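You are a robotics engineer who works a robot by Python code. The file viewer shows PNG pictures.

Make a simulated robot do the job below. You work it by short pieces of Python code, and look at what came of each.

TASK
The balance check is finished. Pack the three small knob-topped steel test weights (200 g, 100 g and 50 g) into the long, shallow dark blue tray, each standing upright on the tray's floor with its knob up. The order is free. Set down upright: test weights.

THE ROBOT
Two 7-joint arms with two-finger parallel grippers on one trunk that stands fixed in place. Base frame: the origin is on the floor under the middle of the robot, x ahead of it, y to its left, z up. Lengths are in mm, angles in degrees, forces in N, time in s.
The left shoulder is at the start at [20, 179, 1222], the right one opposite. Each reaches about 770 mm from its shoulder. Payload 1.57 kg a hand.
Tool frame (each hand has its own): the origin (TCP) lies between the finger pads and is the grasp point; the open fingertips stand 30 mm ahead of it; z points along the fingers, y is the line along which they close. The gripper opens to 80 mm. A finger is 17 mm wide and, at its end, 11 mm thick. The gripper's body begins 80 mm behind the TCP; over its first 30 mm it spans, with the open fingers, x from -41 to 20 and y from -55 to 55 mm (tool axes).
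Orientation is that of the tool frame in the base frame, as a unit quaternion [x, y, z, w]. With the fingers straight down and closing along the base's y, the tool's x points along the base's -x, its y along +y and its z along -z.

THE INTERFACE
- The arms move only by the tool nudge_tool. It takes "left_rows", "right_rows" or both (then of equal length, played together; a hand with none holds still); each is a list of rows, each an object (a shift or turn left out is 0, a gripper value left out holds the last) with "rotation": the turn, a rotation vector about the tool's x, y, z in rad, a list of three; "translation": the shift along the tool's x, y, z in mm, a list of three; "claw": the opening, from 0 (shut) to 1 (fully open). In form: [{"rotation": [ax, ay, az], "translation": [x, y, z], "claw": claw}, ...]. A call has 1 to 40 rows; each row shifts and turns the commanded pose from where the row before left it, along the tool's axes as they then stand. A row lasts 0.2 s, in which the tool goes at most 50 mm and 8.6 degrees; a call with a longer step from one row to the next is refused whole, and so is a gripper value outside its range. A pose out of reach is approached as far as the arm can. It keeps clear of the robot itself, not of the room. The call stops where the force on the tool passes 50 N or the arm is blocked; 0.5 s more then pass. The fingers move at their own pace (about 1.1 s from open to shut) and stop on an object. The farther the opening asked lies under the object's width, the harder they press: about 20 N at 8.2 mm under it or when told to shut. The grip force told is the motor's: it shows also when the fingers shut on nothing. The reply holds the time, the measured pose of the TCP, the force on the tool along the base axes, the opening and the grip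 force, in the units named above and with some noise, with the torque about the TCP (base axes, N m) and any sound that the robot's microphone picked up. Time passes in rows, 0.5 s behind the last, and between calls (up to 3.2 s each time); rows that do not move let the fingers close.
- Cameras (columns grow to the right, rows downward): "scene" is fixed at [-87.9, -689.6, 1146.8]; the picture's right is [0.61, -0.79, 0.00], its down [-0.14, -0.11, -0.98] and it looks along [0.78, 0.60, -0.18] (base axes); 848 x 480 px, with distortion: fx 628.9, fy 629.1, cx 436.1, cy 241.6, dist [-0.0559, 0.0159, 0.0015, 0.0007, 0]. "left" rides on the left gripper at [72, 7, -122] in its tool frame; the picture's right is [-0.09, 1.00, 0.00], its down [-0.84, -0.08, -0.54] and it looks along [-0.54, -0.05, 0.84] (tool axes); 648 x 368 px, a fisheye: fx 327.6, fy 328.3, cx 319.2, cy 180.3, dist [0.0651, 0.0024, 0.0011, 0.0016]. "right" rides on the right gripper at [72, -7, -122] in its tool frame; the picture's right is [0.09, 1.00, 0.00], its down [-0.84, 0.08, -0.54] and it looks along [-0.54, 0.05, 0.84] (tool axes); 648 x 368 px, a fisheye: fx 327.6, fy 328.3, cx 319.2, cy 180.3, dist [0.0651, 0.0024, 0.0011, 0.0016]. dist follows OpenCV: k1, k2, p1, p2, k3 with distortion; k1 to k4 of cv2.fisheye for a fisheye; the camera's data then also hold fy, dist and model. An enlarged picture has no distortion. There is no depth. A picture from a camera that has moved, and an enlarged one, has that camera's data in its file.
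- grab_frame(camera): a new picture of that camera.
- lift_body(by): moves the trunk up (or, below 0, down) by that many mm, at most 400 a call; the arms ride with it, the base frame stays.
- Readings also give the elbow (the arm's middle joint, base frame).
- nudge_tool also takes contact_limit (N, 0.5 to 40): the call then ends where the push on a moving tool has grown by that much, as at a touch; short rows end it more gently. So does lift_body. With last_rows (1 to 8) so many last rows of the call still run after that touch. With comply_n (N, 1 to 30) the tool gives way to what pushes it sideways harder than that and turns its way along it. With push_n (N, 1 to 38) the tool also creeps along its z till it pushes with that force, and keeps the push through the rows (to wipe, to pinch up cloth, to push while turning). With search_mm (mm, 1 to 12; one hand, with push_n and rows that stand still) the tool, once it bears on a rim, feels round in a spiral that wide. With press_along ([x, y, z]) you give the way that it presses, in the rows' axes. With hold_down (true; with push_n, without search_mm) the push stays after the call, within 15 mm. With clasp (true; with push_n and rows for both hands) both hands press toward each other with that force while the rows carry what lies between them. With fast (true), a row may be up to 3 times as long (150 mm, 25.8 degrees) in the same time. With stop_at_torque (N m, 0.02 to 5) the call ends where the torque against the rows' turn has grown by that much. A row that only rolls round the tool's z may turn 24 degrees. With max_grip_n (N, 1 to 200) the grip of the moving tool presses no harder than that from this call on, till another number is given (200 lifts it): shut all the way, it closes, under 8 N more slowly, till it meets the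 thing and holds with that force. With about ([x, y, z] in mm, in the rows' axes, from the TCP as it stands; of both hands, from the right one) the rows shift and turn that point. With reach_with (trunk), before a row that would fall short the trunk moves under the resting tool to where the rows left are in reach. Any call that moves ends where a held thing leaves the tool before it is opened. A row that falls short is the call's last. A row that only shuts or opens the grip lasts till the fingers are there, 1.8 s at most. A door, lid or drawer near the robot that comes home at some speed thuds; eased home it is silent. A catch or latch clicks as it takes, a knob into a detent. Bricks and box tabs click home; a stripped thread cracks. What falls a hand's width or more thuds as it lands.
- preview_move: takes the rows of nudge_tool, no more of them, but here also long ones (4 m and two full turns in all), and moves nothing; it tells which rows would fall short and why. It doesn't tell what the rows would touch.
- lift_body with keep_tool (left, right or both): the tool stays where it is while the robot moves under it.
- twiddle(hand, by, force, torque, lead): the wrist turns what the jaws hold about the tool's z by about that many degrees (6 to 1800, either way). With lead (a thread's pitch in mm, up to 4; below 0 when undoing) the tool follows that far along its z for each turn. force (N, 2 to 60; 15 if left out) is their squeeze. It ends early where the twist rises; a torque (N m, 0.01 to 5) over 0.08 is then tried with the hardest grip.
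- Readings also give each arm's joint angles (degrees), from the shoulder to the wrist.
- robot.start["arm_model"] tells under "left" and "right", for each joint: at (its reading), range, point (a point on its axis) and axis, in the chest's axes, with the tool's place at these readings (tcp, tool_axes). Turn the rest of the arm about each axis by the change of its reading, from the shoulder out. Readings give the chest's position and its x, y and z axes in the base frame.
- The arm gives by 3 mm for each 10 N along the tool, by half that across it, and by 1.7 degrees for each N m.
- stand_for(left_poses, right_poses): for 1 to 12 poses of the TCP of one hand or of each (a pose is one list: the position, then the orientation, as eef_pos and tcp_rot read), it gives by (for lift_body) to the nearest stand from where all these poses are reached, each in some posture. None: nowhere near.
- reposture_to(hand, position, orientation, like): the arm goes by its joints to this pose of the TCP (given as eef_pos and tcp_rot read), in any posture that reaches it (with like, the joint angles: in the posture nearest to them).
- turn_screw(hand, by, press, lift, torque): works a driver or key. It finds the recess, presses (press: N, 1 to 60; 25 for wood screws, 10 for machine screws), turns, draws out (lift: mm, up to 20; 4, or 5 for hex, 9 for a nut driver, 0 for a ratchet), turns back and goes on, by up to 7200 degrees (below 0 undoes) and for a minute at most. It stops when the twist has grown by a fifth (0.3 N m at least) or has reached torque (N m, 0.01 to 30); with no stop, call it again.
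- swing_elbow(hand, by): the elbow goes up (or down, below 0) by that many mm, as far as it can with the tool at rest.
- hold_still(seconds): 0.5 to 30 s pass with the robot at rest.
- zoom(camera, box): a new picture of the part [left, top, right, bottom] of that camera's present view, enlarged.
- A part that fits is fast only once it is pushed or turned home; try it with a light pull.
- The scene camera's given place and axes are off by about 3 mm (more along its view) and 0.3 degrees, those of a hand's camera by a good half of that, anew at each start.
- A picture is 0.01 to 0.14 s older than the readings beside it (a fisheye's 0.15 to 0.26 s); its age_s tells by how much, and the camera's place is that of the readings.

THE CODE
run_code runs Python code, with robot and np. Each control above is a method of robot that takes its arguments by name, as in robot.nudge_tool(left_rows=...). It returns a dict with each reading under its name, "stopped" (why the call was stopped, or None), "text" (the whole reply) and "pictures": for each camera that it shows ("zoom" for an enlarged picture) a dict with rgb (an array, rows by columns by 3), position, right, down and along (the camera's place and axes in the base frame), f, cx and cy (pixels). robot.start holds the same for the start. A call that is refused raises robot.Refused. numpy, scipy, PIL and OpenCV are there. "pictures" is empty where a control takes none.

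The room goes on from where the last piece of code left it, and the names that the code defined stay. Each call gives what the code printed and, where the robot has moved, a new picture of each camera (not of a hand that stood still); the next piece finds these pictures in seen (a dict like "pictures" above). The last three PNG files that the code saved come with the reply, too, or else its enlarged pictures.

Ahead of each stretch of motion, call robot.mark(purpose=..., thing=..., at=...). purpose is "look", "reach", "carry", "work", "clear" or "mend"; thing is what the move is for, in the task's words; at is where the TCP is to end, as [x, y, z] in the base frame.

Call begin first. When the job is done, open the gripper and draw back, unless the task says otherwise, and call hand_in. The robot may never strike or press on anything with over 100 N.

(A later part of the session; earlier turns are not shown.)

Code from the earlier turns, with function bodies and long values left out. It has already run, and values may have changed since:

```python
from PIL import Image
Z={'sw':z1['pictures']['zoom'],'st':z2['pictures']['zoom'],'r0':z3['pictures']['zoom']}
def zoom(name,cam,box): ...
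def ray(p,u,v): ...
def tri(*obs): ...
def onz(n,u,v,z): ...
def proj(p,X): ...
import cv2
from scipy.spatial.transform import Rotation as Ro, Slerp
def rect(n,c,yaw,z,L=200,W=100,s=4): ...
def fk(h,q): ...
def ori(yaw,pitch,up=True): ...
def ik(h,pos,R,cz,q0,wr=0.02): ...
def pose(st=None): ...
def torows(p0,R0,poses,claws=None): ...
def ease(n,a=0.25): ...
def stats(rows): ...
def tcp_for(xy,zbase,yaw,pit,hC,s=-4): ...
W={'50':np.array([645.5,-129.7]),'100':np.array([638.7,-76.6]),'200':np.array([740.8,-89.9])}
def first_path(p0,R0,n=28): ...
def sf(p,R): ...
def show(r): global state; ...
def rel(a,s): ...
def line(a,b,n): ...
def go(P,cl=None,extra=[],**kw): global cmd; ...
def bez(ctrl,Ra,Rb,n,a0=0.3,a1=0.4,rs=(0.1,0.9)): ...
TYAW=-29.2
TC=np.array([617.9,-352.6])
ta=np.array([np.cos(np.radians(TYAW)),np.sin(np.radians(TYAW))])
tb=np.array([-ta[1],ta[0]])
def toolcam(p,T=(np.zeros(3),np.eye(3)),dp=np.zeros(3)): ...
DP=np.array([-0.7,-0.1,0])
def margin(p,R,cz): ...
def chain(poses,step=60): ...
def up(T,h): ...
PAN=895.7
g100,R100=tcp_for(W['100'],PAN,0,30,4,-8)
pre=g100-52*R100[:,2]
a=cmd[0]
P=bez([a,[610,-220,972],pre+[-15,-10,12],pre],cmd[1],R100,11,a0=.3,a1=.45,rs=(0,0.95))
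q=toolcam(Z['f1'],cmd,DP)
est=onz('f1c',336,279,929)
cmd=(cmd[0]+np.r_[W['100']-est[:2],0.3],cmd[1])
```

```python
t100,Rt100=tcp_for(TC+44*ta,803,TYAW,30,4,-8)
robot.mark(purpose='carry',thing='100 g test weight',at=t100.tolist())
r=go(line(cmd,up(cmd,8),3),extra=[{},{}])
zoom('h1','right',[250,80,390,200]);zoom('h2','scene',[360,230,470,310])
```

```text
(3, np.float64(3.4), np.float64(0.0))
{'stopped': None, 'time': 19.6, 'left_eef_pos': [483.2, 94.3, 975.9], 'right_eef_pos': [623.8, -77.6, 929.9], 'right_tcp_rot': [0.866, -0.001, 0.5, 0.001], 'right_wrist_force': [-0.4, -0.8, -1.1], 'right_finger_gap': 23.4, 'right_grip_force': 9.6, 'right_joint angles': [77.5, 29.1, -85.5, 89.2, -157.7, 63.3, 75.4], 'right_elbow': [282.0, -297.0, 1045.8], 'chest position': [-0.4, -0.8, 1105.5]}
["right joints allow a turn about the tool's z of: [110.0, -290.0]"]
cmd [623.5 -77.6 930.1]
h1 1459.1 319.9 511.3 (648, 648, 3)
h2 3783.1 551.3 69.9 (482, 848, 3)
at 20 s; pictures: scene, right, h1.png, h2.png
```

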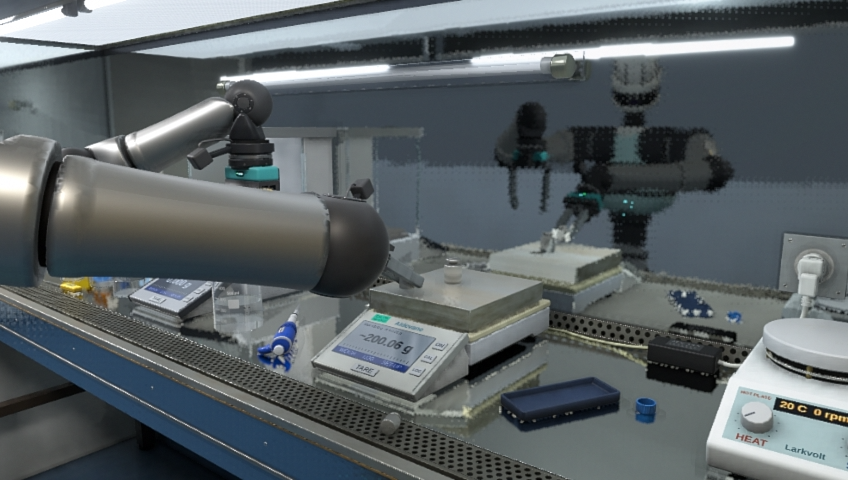

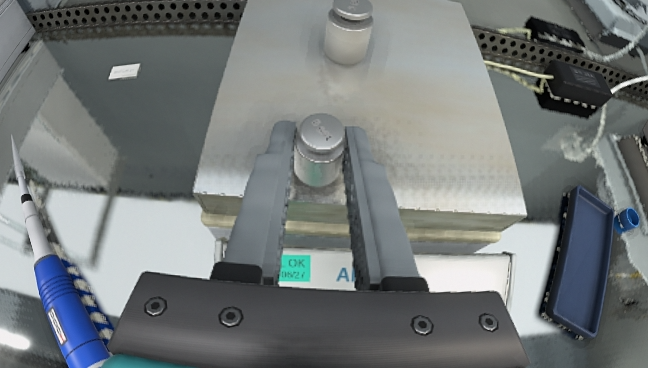

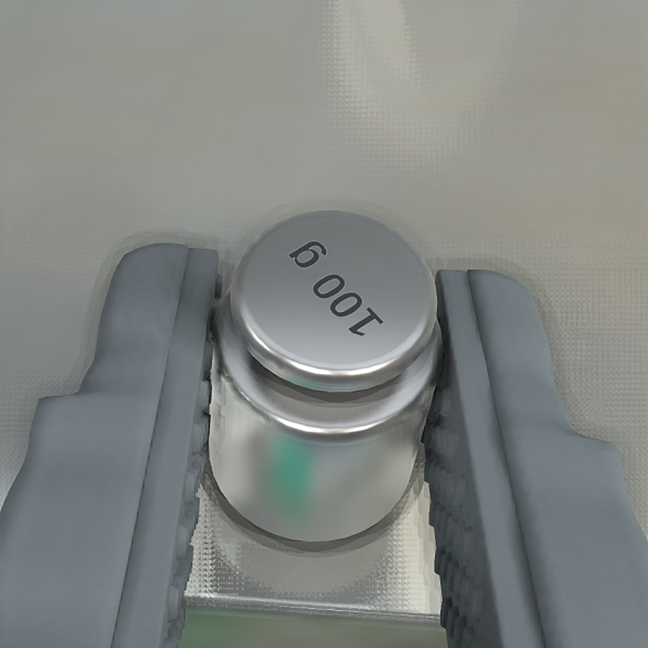

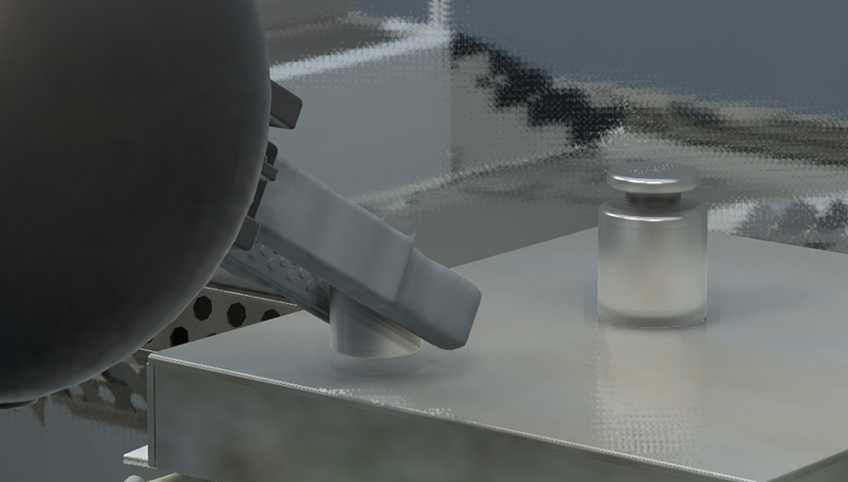

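```python
a=cmd[0];over=t100+[0,0,18]
P=bez([a,a+[0,-25,22],[634,-300,975],over+[0,8,110],over],cmd[1],Rt100,20,a0=.3,a1=.35)
print([p.round().tolist() for p,R in P[::2]])
r=go(P)
zoom('i1','right',[230,50,410,230]);zoom('i2','scene',[520,340,650,430])
```

```text
[[623.0, -79.0, 931.0], [624.0, -97.0, 939.0], [626.0, -136.0, 948.0], [629.0, -184.0, 954.0], [632.0, -232.0, 955.0], [636.0, -281.0, 951.0], [640.0, -326.0, 934.0], [643.0, -356.0, 899.0], [644.0, -365.0, 865.0], [644.0, -367.0, 849.0]]
(20, np.float64(24.4), np.float64(3.7))
{'stopped': None, 'time': 23.9, 'left_eef_pos': [483.2, 94.4, 975.8], 'right_eef_pos': [642.9, -368.6, 846.6], 'right_tcp_rot': [0.839, -0.216, 0.483, 0.127], 'right_wrist_force': [-0.2, 0.0, -0.7], 'right_finger_gap': 23.4, 'right_grip_force': 9.2, 'right_joint angles': [68.1, 43.2, -84.3, 66.2, -164.0, 50.5, 84.5], 'right_elbow': [237.4, -358.1, 1025.3], 'chest position': [0.4, 0.1, 1110.6]}
["right joints allow a turn about the tool's z of: [90.0, -290.0]"]
cmd [ 644.3 -367.4  847.4]
i1 1105.5 320.9 472.0 (648, 648, 3)
i2 3312.4 -365.8 -518.7 (482, 848, 3)
at 24 s; pictures: scene, right, i1.png, i2.png
```

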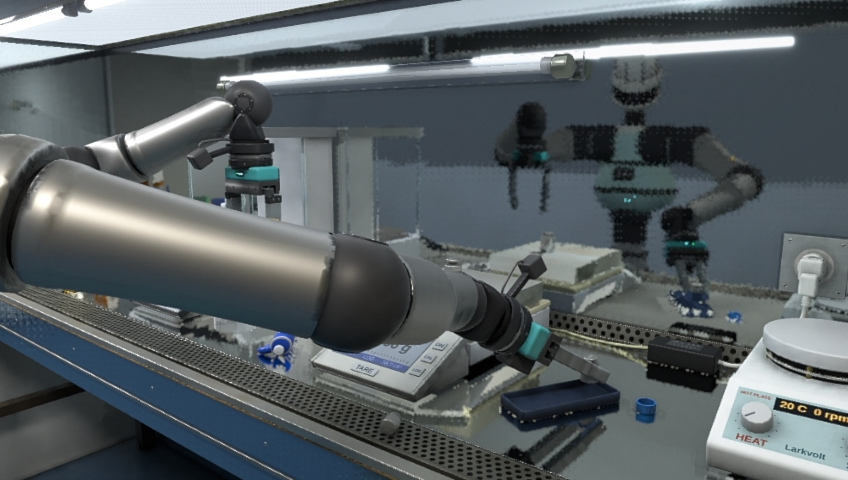

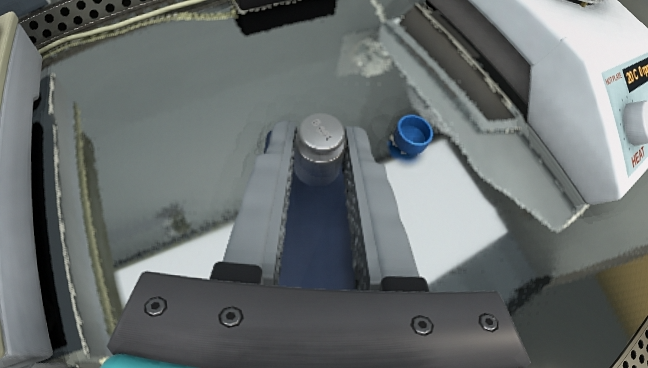

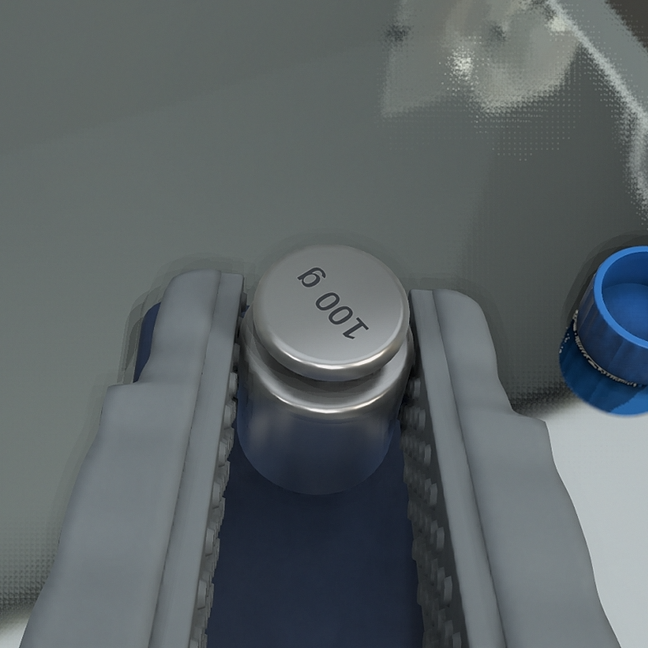

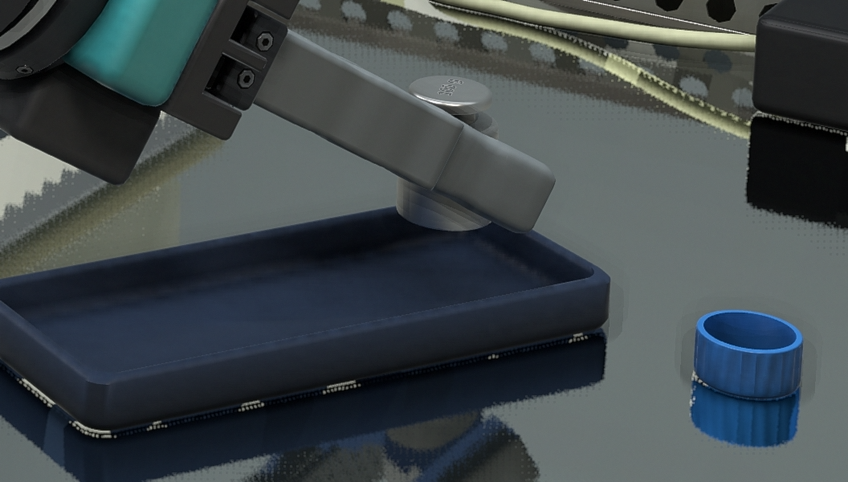

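```python
def traypts(z=811.5,hw=30,hl=75):
    return [np.r_[TC+u*ta+v*tb,z] for u,v in [(-hl,-hw),(hl,-hw),(hl,hw),(-hl,hw)]]
def overlay(p,name,polys,gain=1.6):
    im=np.clip(p['rgb'].astype(float)*gain,0,255).astype('u1').copy()
    for pts in polys:
        cv2.polylines(im,[np.array([proj(p,x)*16 for x in pts]).round().astype(np.int32)],True,(255,255,0),1,cv2.LINE_AA,4)
    Image.fromarray(im).save(name)
Z['i1c']=toolcam(Z['i1'],cmd,DP)
overlay(Z['i1c'],'o1.png',[traypts(),traypts(hw=26.5,hl=71.5)])
overlay(Z['i2'],'o2.png',[traypts(810.3),[cmd[0]+cmd[1]@v for v in ([8.5,22.7,30],[-8.5,22.7,30],[-8.5,22.7,-5],[8.5,22.7,-5])]])
for u,v in [(142,325),(134,378)]:
    x=onz('i1c',u,v,811)[:2]-TC;print(x@ta,x@tb)
x=tri(('i1c',331,302),('i2',451,91));print(x,(x[0][:2]-TC)@ta,(x[0][:2]-TC)@tb)
print(Ro.from_matrix(cmd[1].T@pose()[1]).as_rotvec()*57.3)
```

```text
67.9727450901239 29.85508206173672
57.31769954399331 29.857182033549524
(array([ 657.3, -374.5,  853.4]), [0.3, 0.3]) 45.077256379568716 0.10467707785724496
[ 0.02692574 -0.07681118 -0.31011796]
at 24 s; pictures: o1.png, o2.png
```

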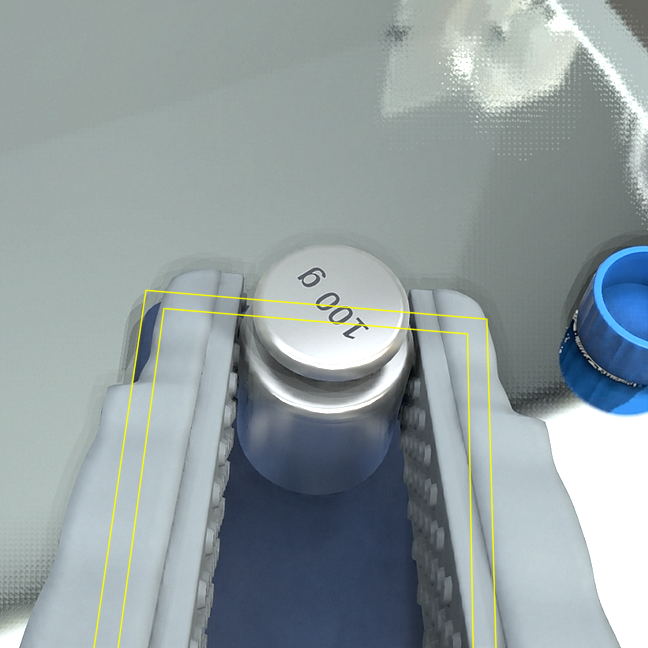

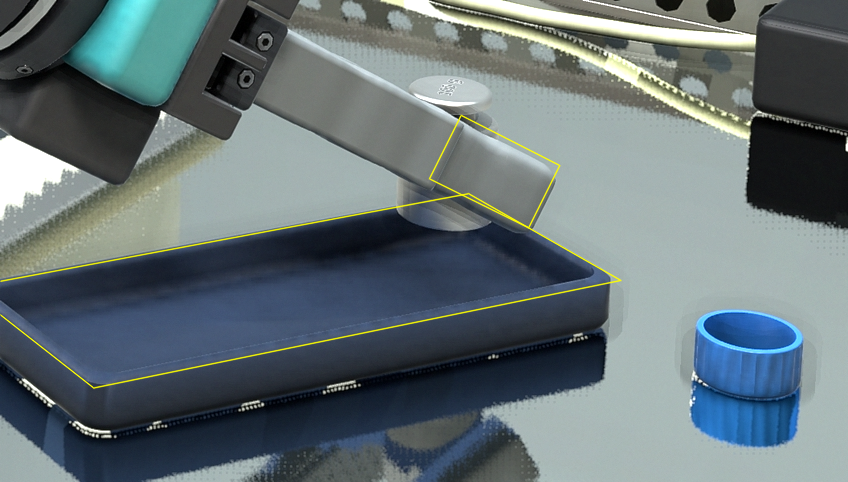

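```python
def lower(steps,lim=2.5):
    global cmd
    P=[up(cmd,-s) for s in np.cumsum(steps)]
    r=go(P,contact_limit=lim)
    if r['stopped']: cmd=pose()
    return r
r=lower([3,4.5,4,2.5,1.5,1.2,1.2,1.1,1])
zoom('j1','right',[230,50,410,230]);zoom('j2','scene',[520,340,650,430])
```

```text
(9, np.float64(4.5), np.float64(0.0))
{'stopped': None, 'time': 26.2, 'left_eef_pos': [483.1, 94.3, 976.0], 'right_eef_pos': [642.9, -369.5, 826.6], 'right_tcp_rot': [0.838, -0.218, 0.484, 0.128], 'right_wrist_force': [0.5, -0.9, -0.5], 'right_finger_gap': 23.4, 'right_grip_force': 9.6, 'right_joint angles': [70.4, 41.6, -92.2, 63.2, -163.7, 48.2, 90.6], 'right_elbow': [242.1, -351.5, 1025.9], 'chest position': [0.6, 0.7, 1107.7]}
["right joints allow a turn about the tool's z of: [80.0, -290.0]"]
cmd [ 644.3 -367.4  827.4]
j1 1105.5 320.9 472.0 (648, 648, 3)
j2 3312.4 -365.8 -518.7 (482, 848, 3)
at 26 s; pictures: scene, right, j1.png, j2.png
```

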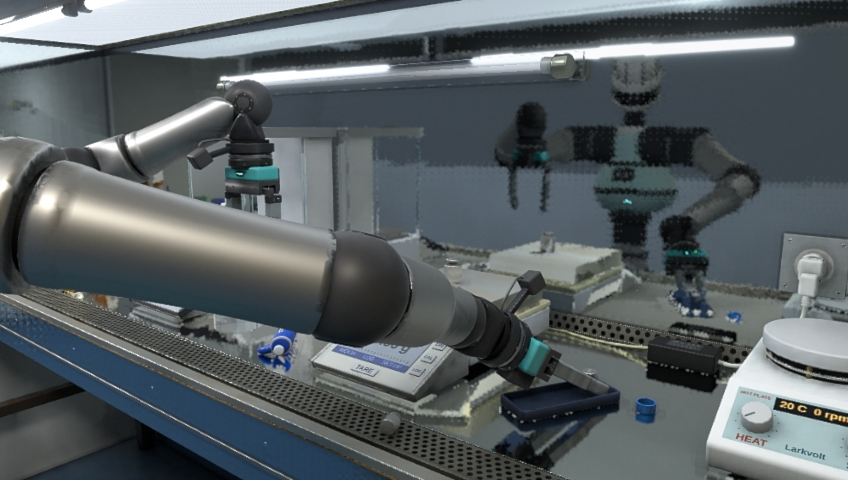

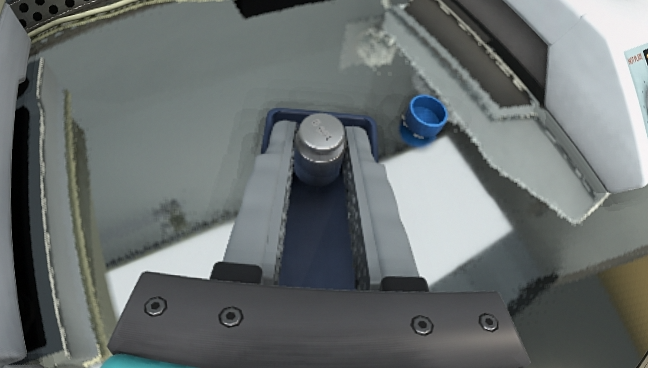

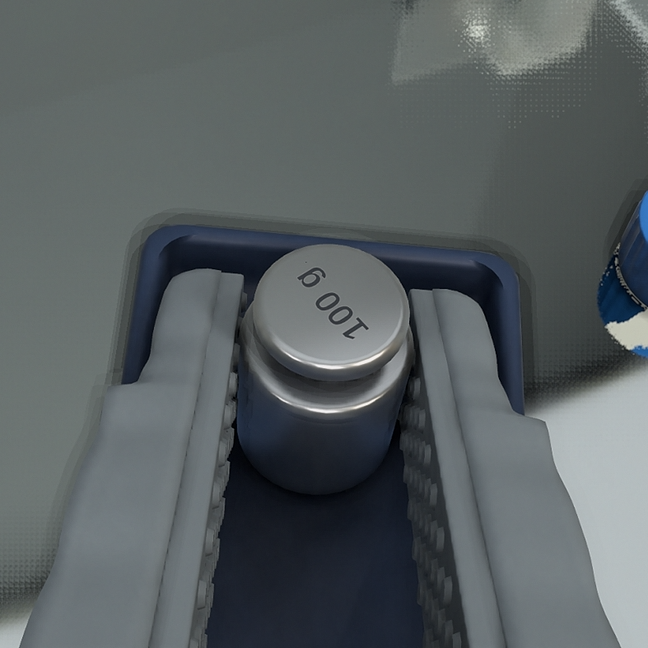

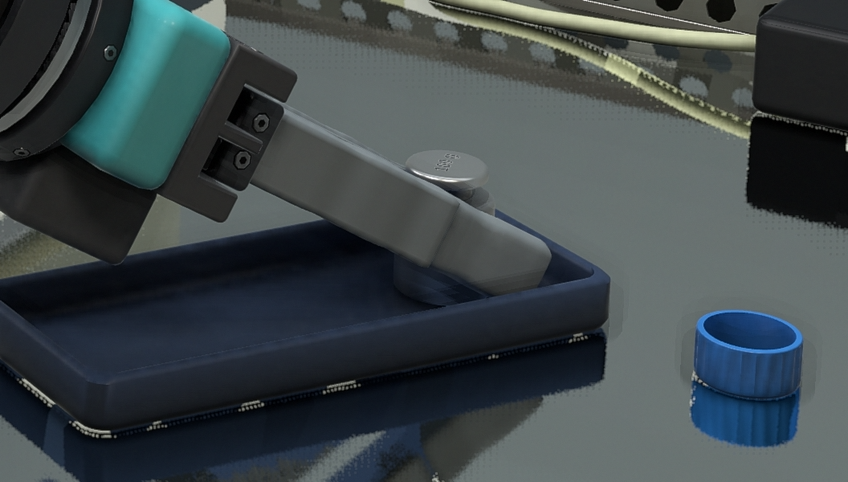

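```python
r=lower([0.8,0.8,0.8,0.8],lim=2.0)
zoom('j3','scene',[520,340,650,430])
```

```text
(4, np.float64(0.8), np.float64(0.0))
{'stopped': "stopped in row 3 (right hand): the force on the tool changed by as much as was asked; the commanded pose now lies on the row's line, as far along as the tool got", 'time': 27.3, 'left_eef_pos': [483.1, 94.3, 975.9], 'right_eef_pos': [642.6, -369.0, 826.5], 'right_tcp_rot': [0.838, -0.218, 0.484, 0.128], 'right_wrist_force': [-0.2, 0.2, -0.3], 'right_finger_gap': 23.4, 'right_grip_force': 9.3, 'right_joint angles': [70.3, 41.6, -92.0, 63.3, -163.8, 48.4, 90.7], 'right_elbow': [241.2, -350.2, 1028.4], 'chest position': [0.6, 0.9, 1107.7]}
["right joints allow a turn about the tool's z of: [80.0, -290.0]", "stopped in row 3 (right hand): the force on the tool changed by as much as was asked; the commanded pose now lies on the row's line, as far along as the tool got"]
cmd [ 644.3 -367.4  824.2]
j3 3312.4 -365.8 -518.7 (482, 848, 3)
at 27 s; pictures: scene, j3.png
```

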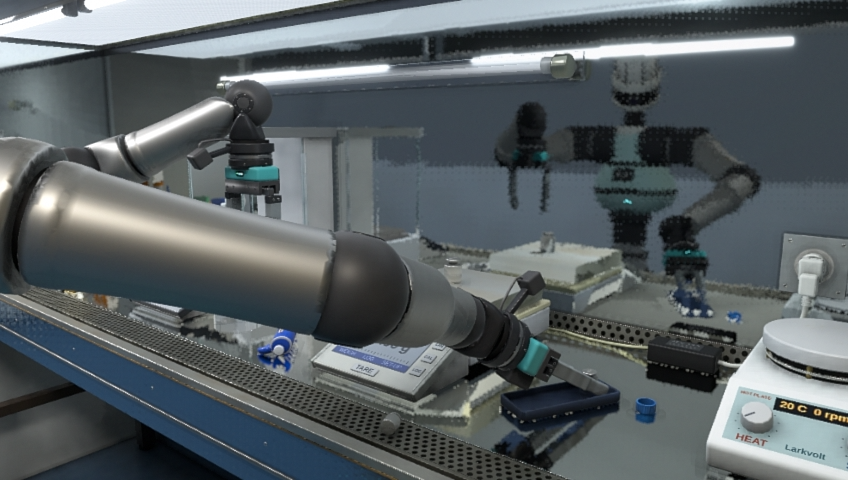

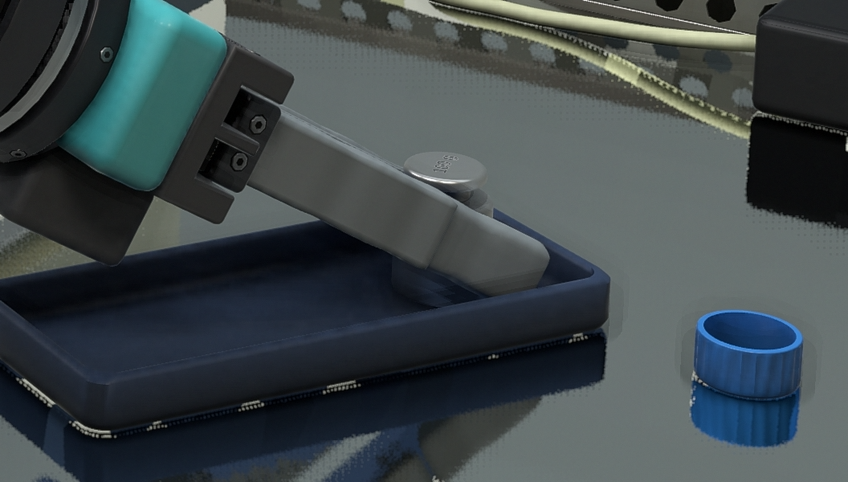

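```python
FLOOR=800.4
cmd=(np.array([642.7,-369.1,826.4]),Rt100)
W['200']=np.array([740.0,-91.0])
g200,R200=tcp_for(W['200'],PAN,5,30,12.5,-7);pre=g200-50*R200[:,2]
def release(gap,rise=38,back=14):
    global cmd
    h=cmd[1][:,2].copy();h[2]=0;h/=np.linalg.norm(h)
    return [(cmd[0]+s*np.array([-back*h[0],-back*h[1],rise]),cmd[1]) for s in (0.1,0.33,0.64,1.0)]
P1=release(28.5);a=P1[-1][0]
robot.mark(purpose='clear',thing='100 g test weight',at=a.tolist())
P2=bez([a,a+[-18,10,75],[630,-260,985],pre+[-25,-10,15],pre],cmd[1],R200,14,a0=.12,a1=.45,rs=(0.05,0.92))
print([p.round().tolist() for p,R in P2])
print(robot.preview_move(right_rows=torows(*cmd,P1+P2+[(g200,R200)]))['text'])
r=go([cmd,cmd]+P1,cl=[28.5/80,None]+[None]*4)
assert not r['stopped']
robot.mark(purpose='reach',thing='200 g test weight',at=g200.tolist())
P2=bez([a,a+[-18,10,75],[630,-260,985],pre+[-25,-10,15],pre],cmd[1],R200,14,a0=.22,a1=.45,rs=(0.05,0.92))
r=go(P2,cl=[None,None]+[0.65]*12)
zoom('k1','right',[225,40,415,190]);zoom('k2','scene',[520,340,650,430]);zoom('k3','scene',[390,225,500,305])
Z['k1c']=toolcam(Z['k1'],cmd,DP);print(proj(Z['k1c'],[*W['200'],937]))
```

```text
[[628.0, -360.0, 875.0], [624.0, -348.0, 901.0], [624.0, -328.0, 923.0], [626.0, -303.0, 940.0], [630.0, -275.0, 951.0], [635.0, -247.0, 959.0], [640.0, -218.0, 964.0], [647.0, -188.0, 967.0], [654.0, -160.0, 967.0], [661.0, -135.0, 966.0], [669.0, -115.0, 963.0], [675.0, -102.0, 959.0], [681.0, -97.0, 956.0], [682.0, -96.0, 956.0]]
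every row is in reach
(6, np.float64(14.6), np.float64(0.0))
{'stopped': None, 'time': 29.5, 'left_eef_pos': [483.2, 94.2, 975.9], 'right_eef_pos': [632.0, -361.9, 865.4], 'right_tcp_rot': [0.838, -0.219, 0.484, 0.128], 'right_wrist_force': [0.2, 1.1, 0.5], 'right_finger_gap': 28.2, 'right_grip_force': 0.1, 'right_joint angles': [73.5, 46.1, -90.7, 73.4, -161.3, 54.9, 87.8], 'right_elbow': [232.3, -370.2, 1044.0], 'chest position': [0.7, 0.7, 1107.7]}
["right joints allow a turn about the tool's z of: [90.0, -290.0]"]
cmd [ 630.5 -362.3  864.4]
(14, np.float64(31.9), np.float64(5.8))
{'stopped': None, 'time': 32.6, 'left_eef_pos': [483.1, 94.3, 976.0], 'right_eef_pos': [682.7, -94.8, 954.9], 'right_tcp_rot': [0.866, 0.038, 0.499, -0.019], 'right_wrist_force': [0.5, 0.2, -0.3], 'right_finger_gap': 52.4, 'right_grip_force': 0.0, 'right_joint angles': [85.5, 25.8, -90.9, 71.3, -144.1, 46.5, 63.7], 'right_elbow': [294.6, -280.0, 1080.0], 'chest position': [0.1, 0.5, 1102.6]}
["right joints allow a turn about the tool's z of: [140.0, -280.0]"]
cmd [682.2 -96.1 955.6]
k1 1036.7 320.8 546.9 (648, 648, 3)
k2 3312.4 -365.8 -518.7 (482, 848, 3)
k3 3787.2 370.2 100.1 (482, 848, 3)
[328.26277816 271.35652399]
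at 33 s; pictures: scene, right, k1.png, k2.png, k3.png
```

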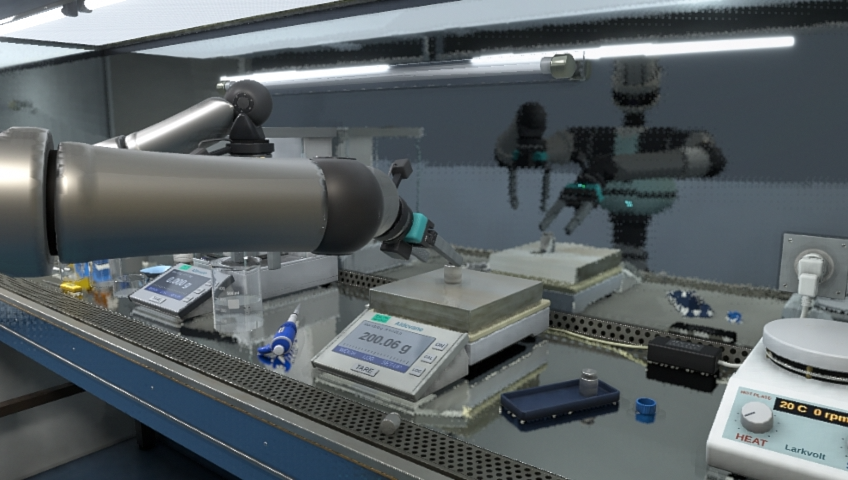

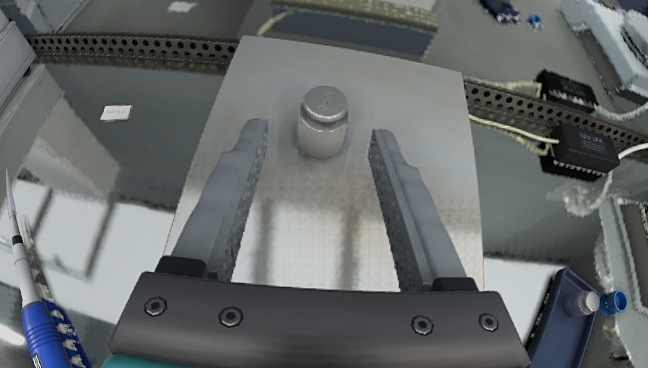

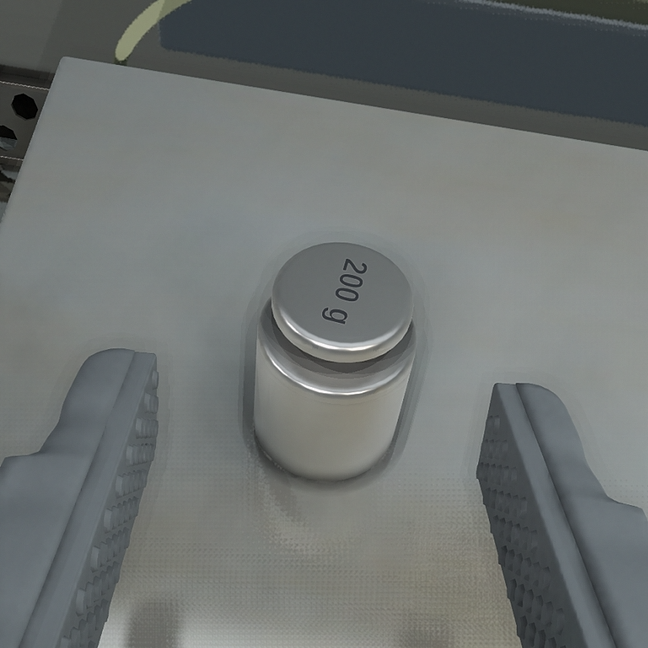

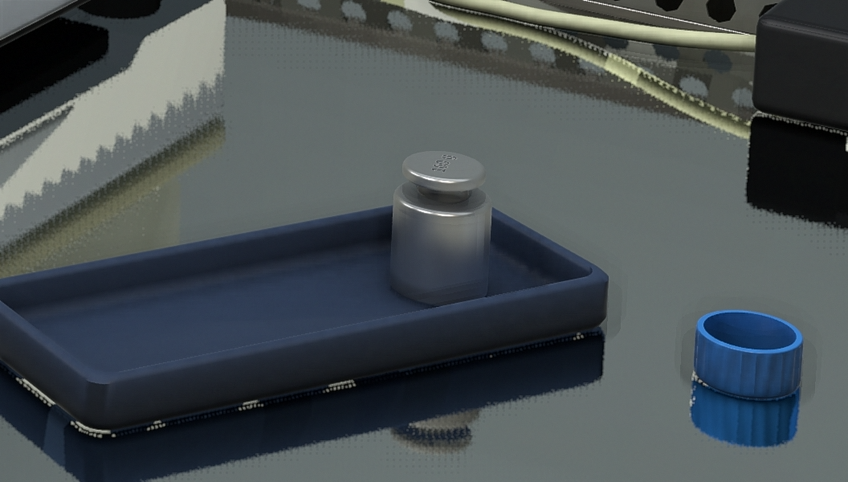

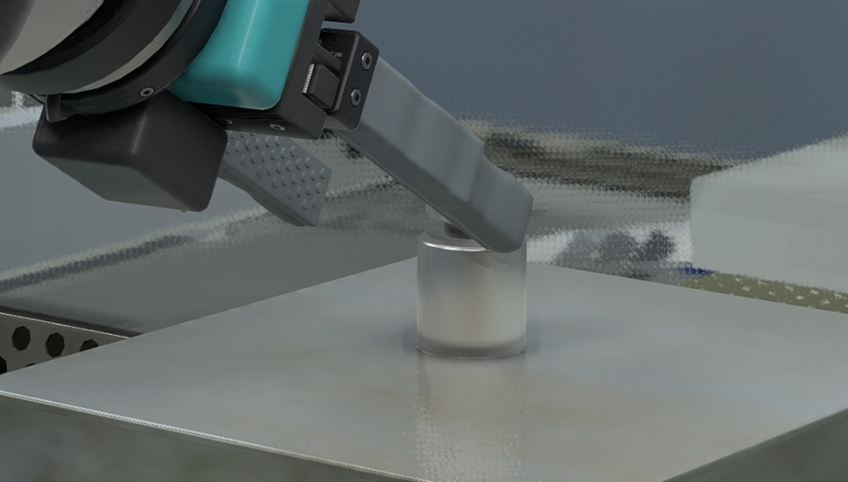

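```python
est=onz('k1c',343,295,937.3);print(est, tri(('k1c',343,295),('sw',503,110)))
g200,R200=tcp_for(est[:2]+[0.3,0],PAN+0.3,5,30,12.5,-7)
robot.mark(purpose='reach',thing='200 g test weight',at=g200.tolist())
r=go(line(cmd,(g200,R200),6),extra=[{'claw':0.65},{'claw':0.0},{}],max_grip_n=12)
zoom('l1','right',[250,70,390,200]);zoom('l2','scene',[390,225,500,305])
```

```text
[734.9 -94.2 937.3] (array([734.8, -94.4, 937.6]), [0.2, 0.2])
(6, np.float64(10.1), np.float64(0.0))
{'stopped': None, 'time': 35.7, 'left_eef_pos': [483.1, 94.3, 975.9], 'right_eef_pos': [720.8, -95.1, 931.4], 'right_tcp_rot': [0.866, 0.038, 0.499, -0.019], 'right_wrist_force': [0.8, 0.6, -0.1], 'right_finger_gap': 29.6, 'right_grip_force': 11.4, 'right_joint angles': [83.1, 17.0, -91.0, 51.5, -139.4, 36.8, 55.6], 'right_elbow': [304.2, -238.1, 1069.6], 'chest position': [0.1, 0.5, 1102.6]}
["right joints allow a turn about the tool's z of: [140.0, -260.0]"]
cmd [720.5 -95.5 930.9]
l1 1451.9 320.3 534.6 (648, 648, 3)
l2 3787.2 370.2 100.1 (482, 848, 3)
at 36 s; pictures: scene, right, l1.png, l2.png
```

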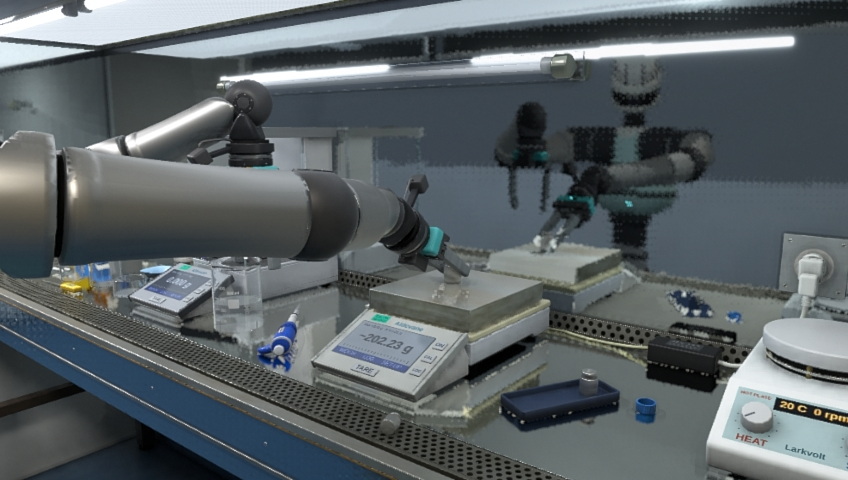

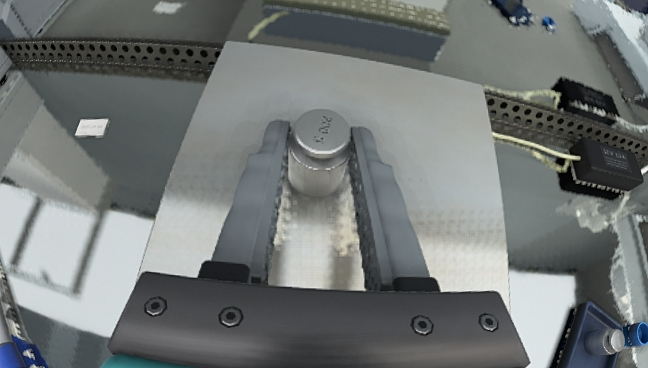

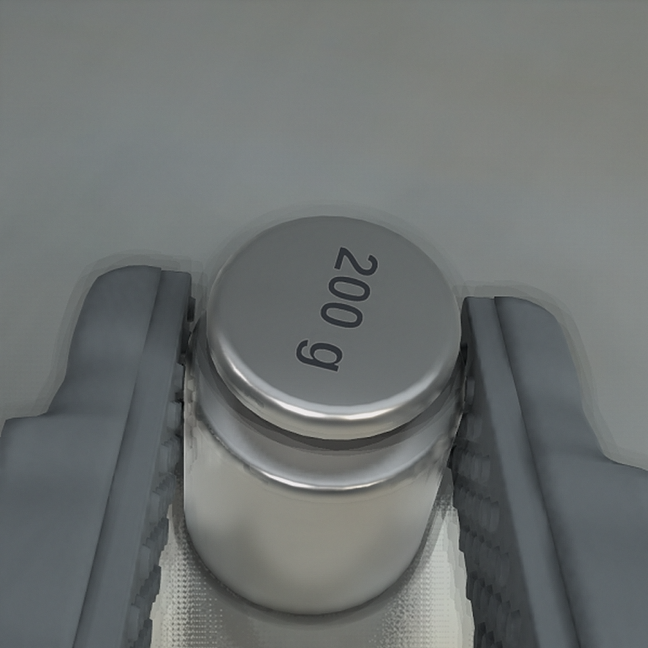

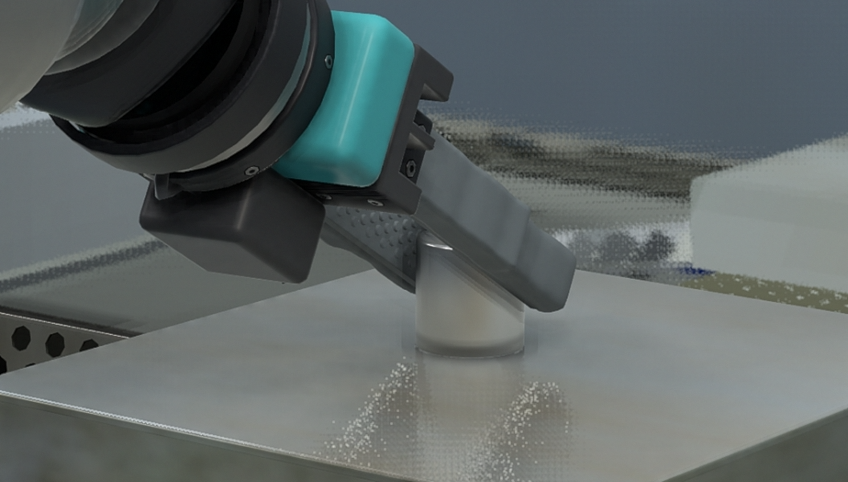

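```python
t200,Rt200=tcp_for(TC-1*ta+0.4*tb,FLOOR,TYAW-1,30,12.5,-7)
robot.mark(purpose='carry',thing='200 g test weight',at=t200.tolist())
r=go(line(cmd,(cmd[0]+[-3,-4,10],cmd[1]),3))
zoom('m1','right',[250,70,390,200])
```

```text
(3, np.float64(4.7), np.float64(0.0))
{'stopped': None, 'time': 36.7, 'left_eef_pos': [483.2, 94.3, 975.9], 'right_eef_pos': [716.7, -99.5, 939.6], 'right_tcp_rot': [0.866, 0.038, 0.498, -0.019], 'right_wrist_force': [0.6, -0.7, -1.2], 'right_finger_gap': 29.6, 'right_grip_force': 11.5, 'right_joint angles': [84.0, 18.8, -90.7, 54.0, -138.7, 38.1, 55.2], 'right_elbow': [302.8, -247.3, 1072.5], 'chest position': [0.2, 0.5, 1102.6]}
["right joints allow a turn about the tool's z of: [150.0, -260.0]"]
cmd [717.5 -99.5 940.9]
m1 1451.9 320.3 534.6 (648, 648, 3)
at 37 s; pictures: scene, right, m1.png
```

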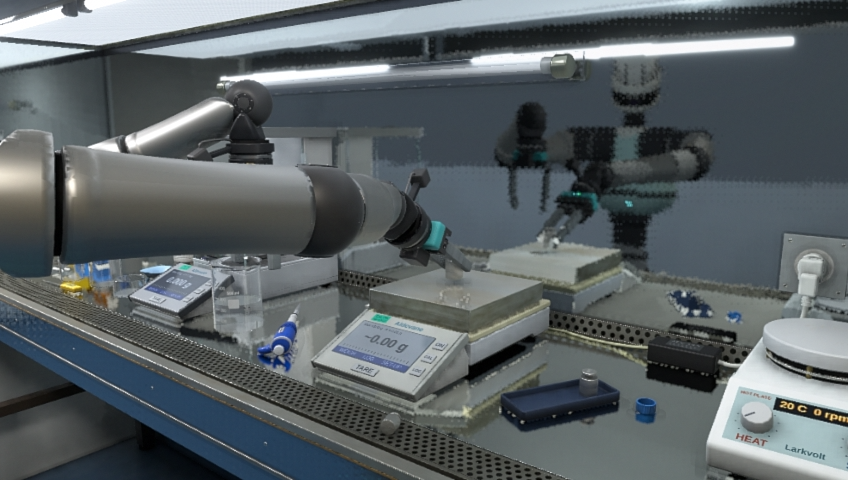

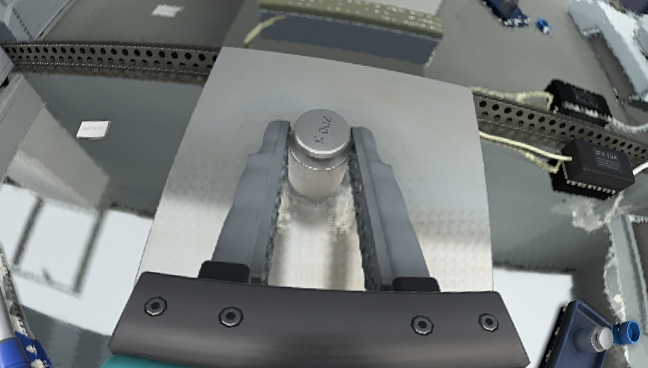

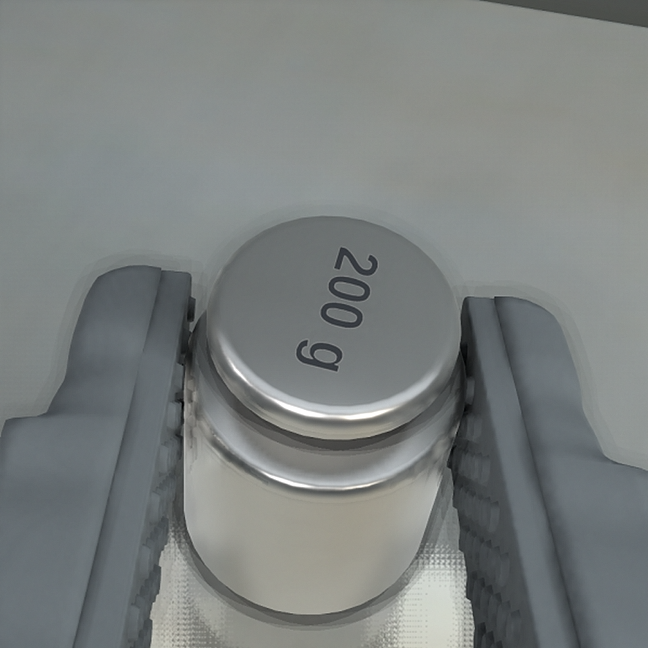

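```python
a=cmd[0];over=t200+[0,0,16]
P=bez([a,a+[-15,-30,18],[630,-300,980],over+[0,6,105],over],cmd[1],Rt200,20,a0=.3,a1=.35,rs=(0.12,0.95))
print([(p.round().tolist(),(p+R@[-41,-55,-95]).round().tolist()) for p,R in P[8::2]])
r=go(P)
zoom('n1','right',[230,50,410,230]);zoom('n2','scene',[490,340,630,430])
Z['n1c']=toolcam(Z['n1'],cmd,DP)
overlay(Z['n1c'],'o1.png',[traypts(),traypts(hw=26.5,hl=71.5)])
```

```text
[([656.0, -234.0, 960.0], [561.0, -167.0, 972.0]), ([637.0, -276.0, 955.0], [553.0, -195.0, 967.0]), ([619.0, -313.0, 936.0], [547.0, -222.0, 948.0]), ([608.0, -336.0, 901.0], [544.0, -239.0, 913.0]), ([605.0, -343.0, 868.0], [544.0, -244.0, 880.0]), ([604.0, -344.0, 853.0], [543.0, -245.0, 865.0])]
(20, np.float64(23.1), np.float64(4.3))
{'stopped': None, 'time': 41.1, 'left_eef_pos': [483.2, 94.3, 975.8], 'right_eef_pos': [605.8, -341.7, 852.7], 'right_tcp_rot': [0.836, -0.227, 0.483, 0.131], 'right_wrist_force': [-0.1, -0.1, -2.6], 'right_finger_gap': 29.6, 'right_grip_force': 11.1, 'right_joint angles': [72.7, 48.4, -92.3, 82.7, -164.2, 61.6, 93.5], 'right_elbow': [226.6, -376.8, 1037.8], 'chest position': [0.2, 0.4, 1102.1]}
["right joints allow a turn about the tool's z of: [80.0, -290.0]"]
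cmd [ 604.5 -344.4  851.3]
n1 1105.5 320.9 472.0 (648, 648, 3)
n2 3318.7 -234.2 -519.7 (482, 848, 3)
at 41 s; pictures: scene, right, n1.png, n2.png, o1.png
```

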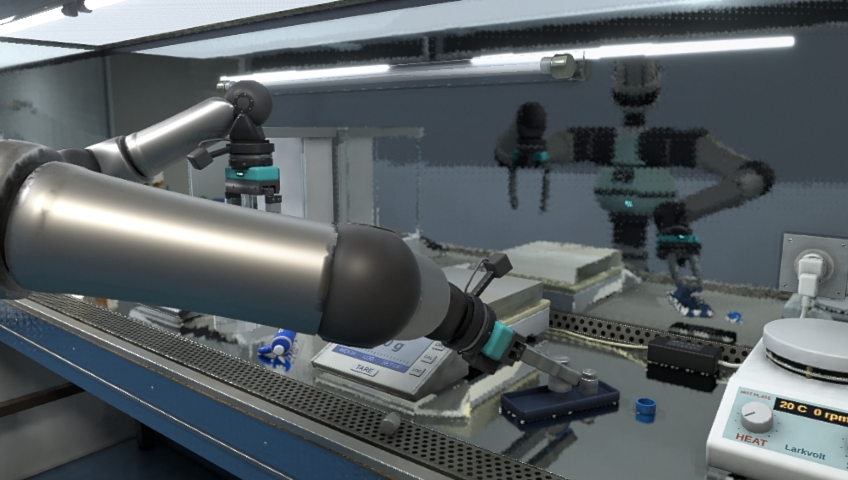

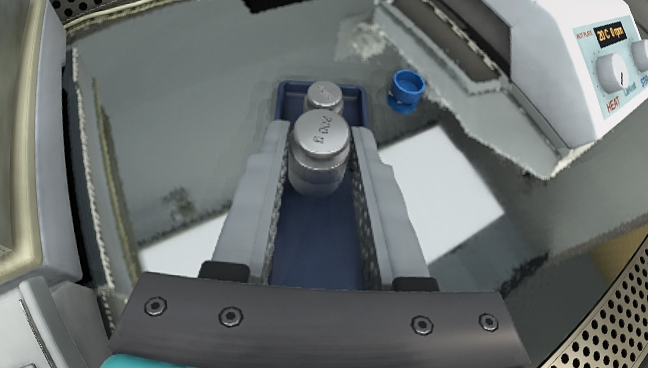

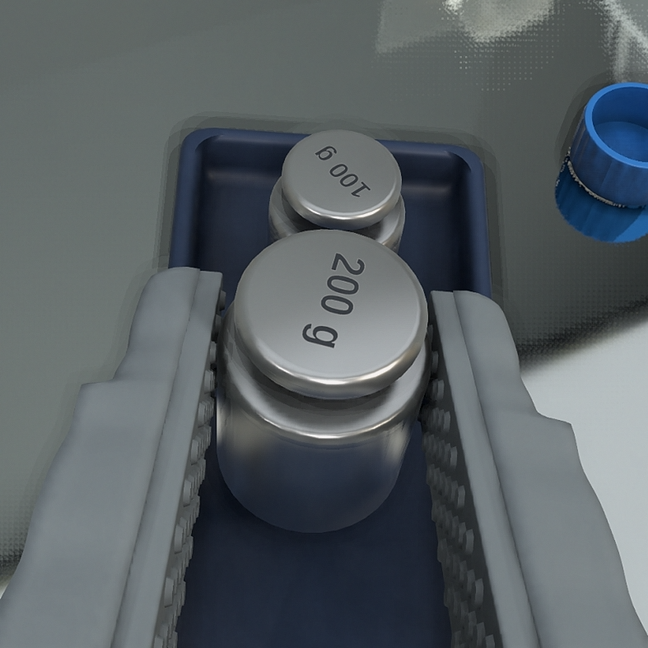

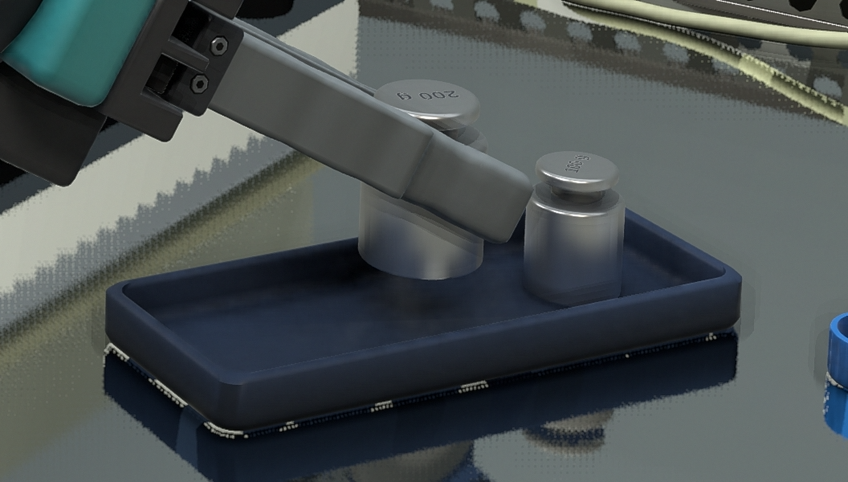

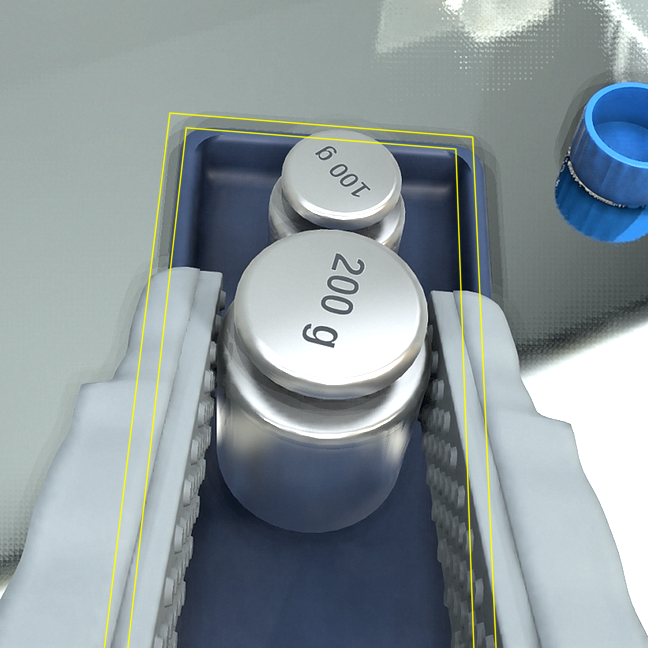

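```python
def lower(steps,shift=np.zeros(2),lim=2.5):
    global cmd
    S=np.cumsum(steps)
    P=[(cmd[0]+np.r_[shift*min(1,s/10),-s],cmd[1]) for s in S]
    r=go(P,contact_limit=lim)
    if r['stopped']: cmd=(np.r_[P[-1][0][:2],r['right_eef_pos'][2]],cmd[1])
    return r
r=lower([3,4.5,4,2.5,1.5,1.2,1.2,1.1,1,1],shift=-2*tb-1.5*ta,lim=3)
zoom('n3','right',[230,50,410,230]);zoom('n4','scene',[490,340,630,430])
```

```text
(10, np.float64(4.6), np.float64(0.0))
{'stopped': "stopped in row 7 (right hand): the force on the tool changed by as much as was asked; the commanded pose now lies on the row's line, as far along as the tool got", 'time': 43.1, 'left_eef_pos': [483.1, 94.3, 975.9], 'right_eef_pos': [603.7, -343.7, 837.5], 'right_tcp_rot': [0.835, -0.228, 0.483, 0.132], 'right_wrist_force': [0.3, 0.1, -0.3], 'right_finger_gap': 29.6, 'right_grip_force': 11.4, 'right_joint angles': [77.0, 47.5, -102.1, 81.5, -163.6, 59.3, 100.0], 'right_elbow': [231.9, -375.8, 1049.3], 'chest position': [-0.1, 0.2, 1101.5]}
["right joints allow a turn about the tool's z of: [70.0, -300.0]", "stopped in row 7 (right hand): the force on the tool changed by as much as was asked; the commanded pose now lies on the row's line, as far along as the tool got"]
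cmd [ 602.2 -345.4  830.3]
n3 1105.5 320.9 472.0 (648, 648, 3)
n4 3318.7 -234.2 -519.7 (482, 848, 3)
at 43 s; pictures: scene, right, n3.png, n4.png
```

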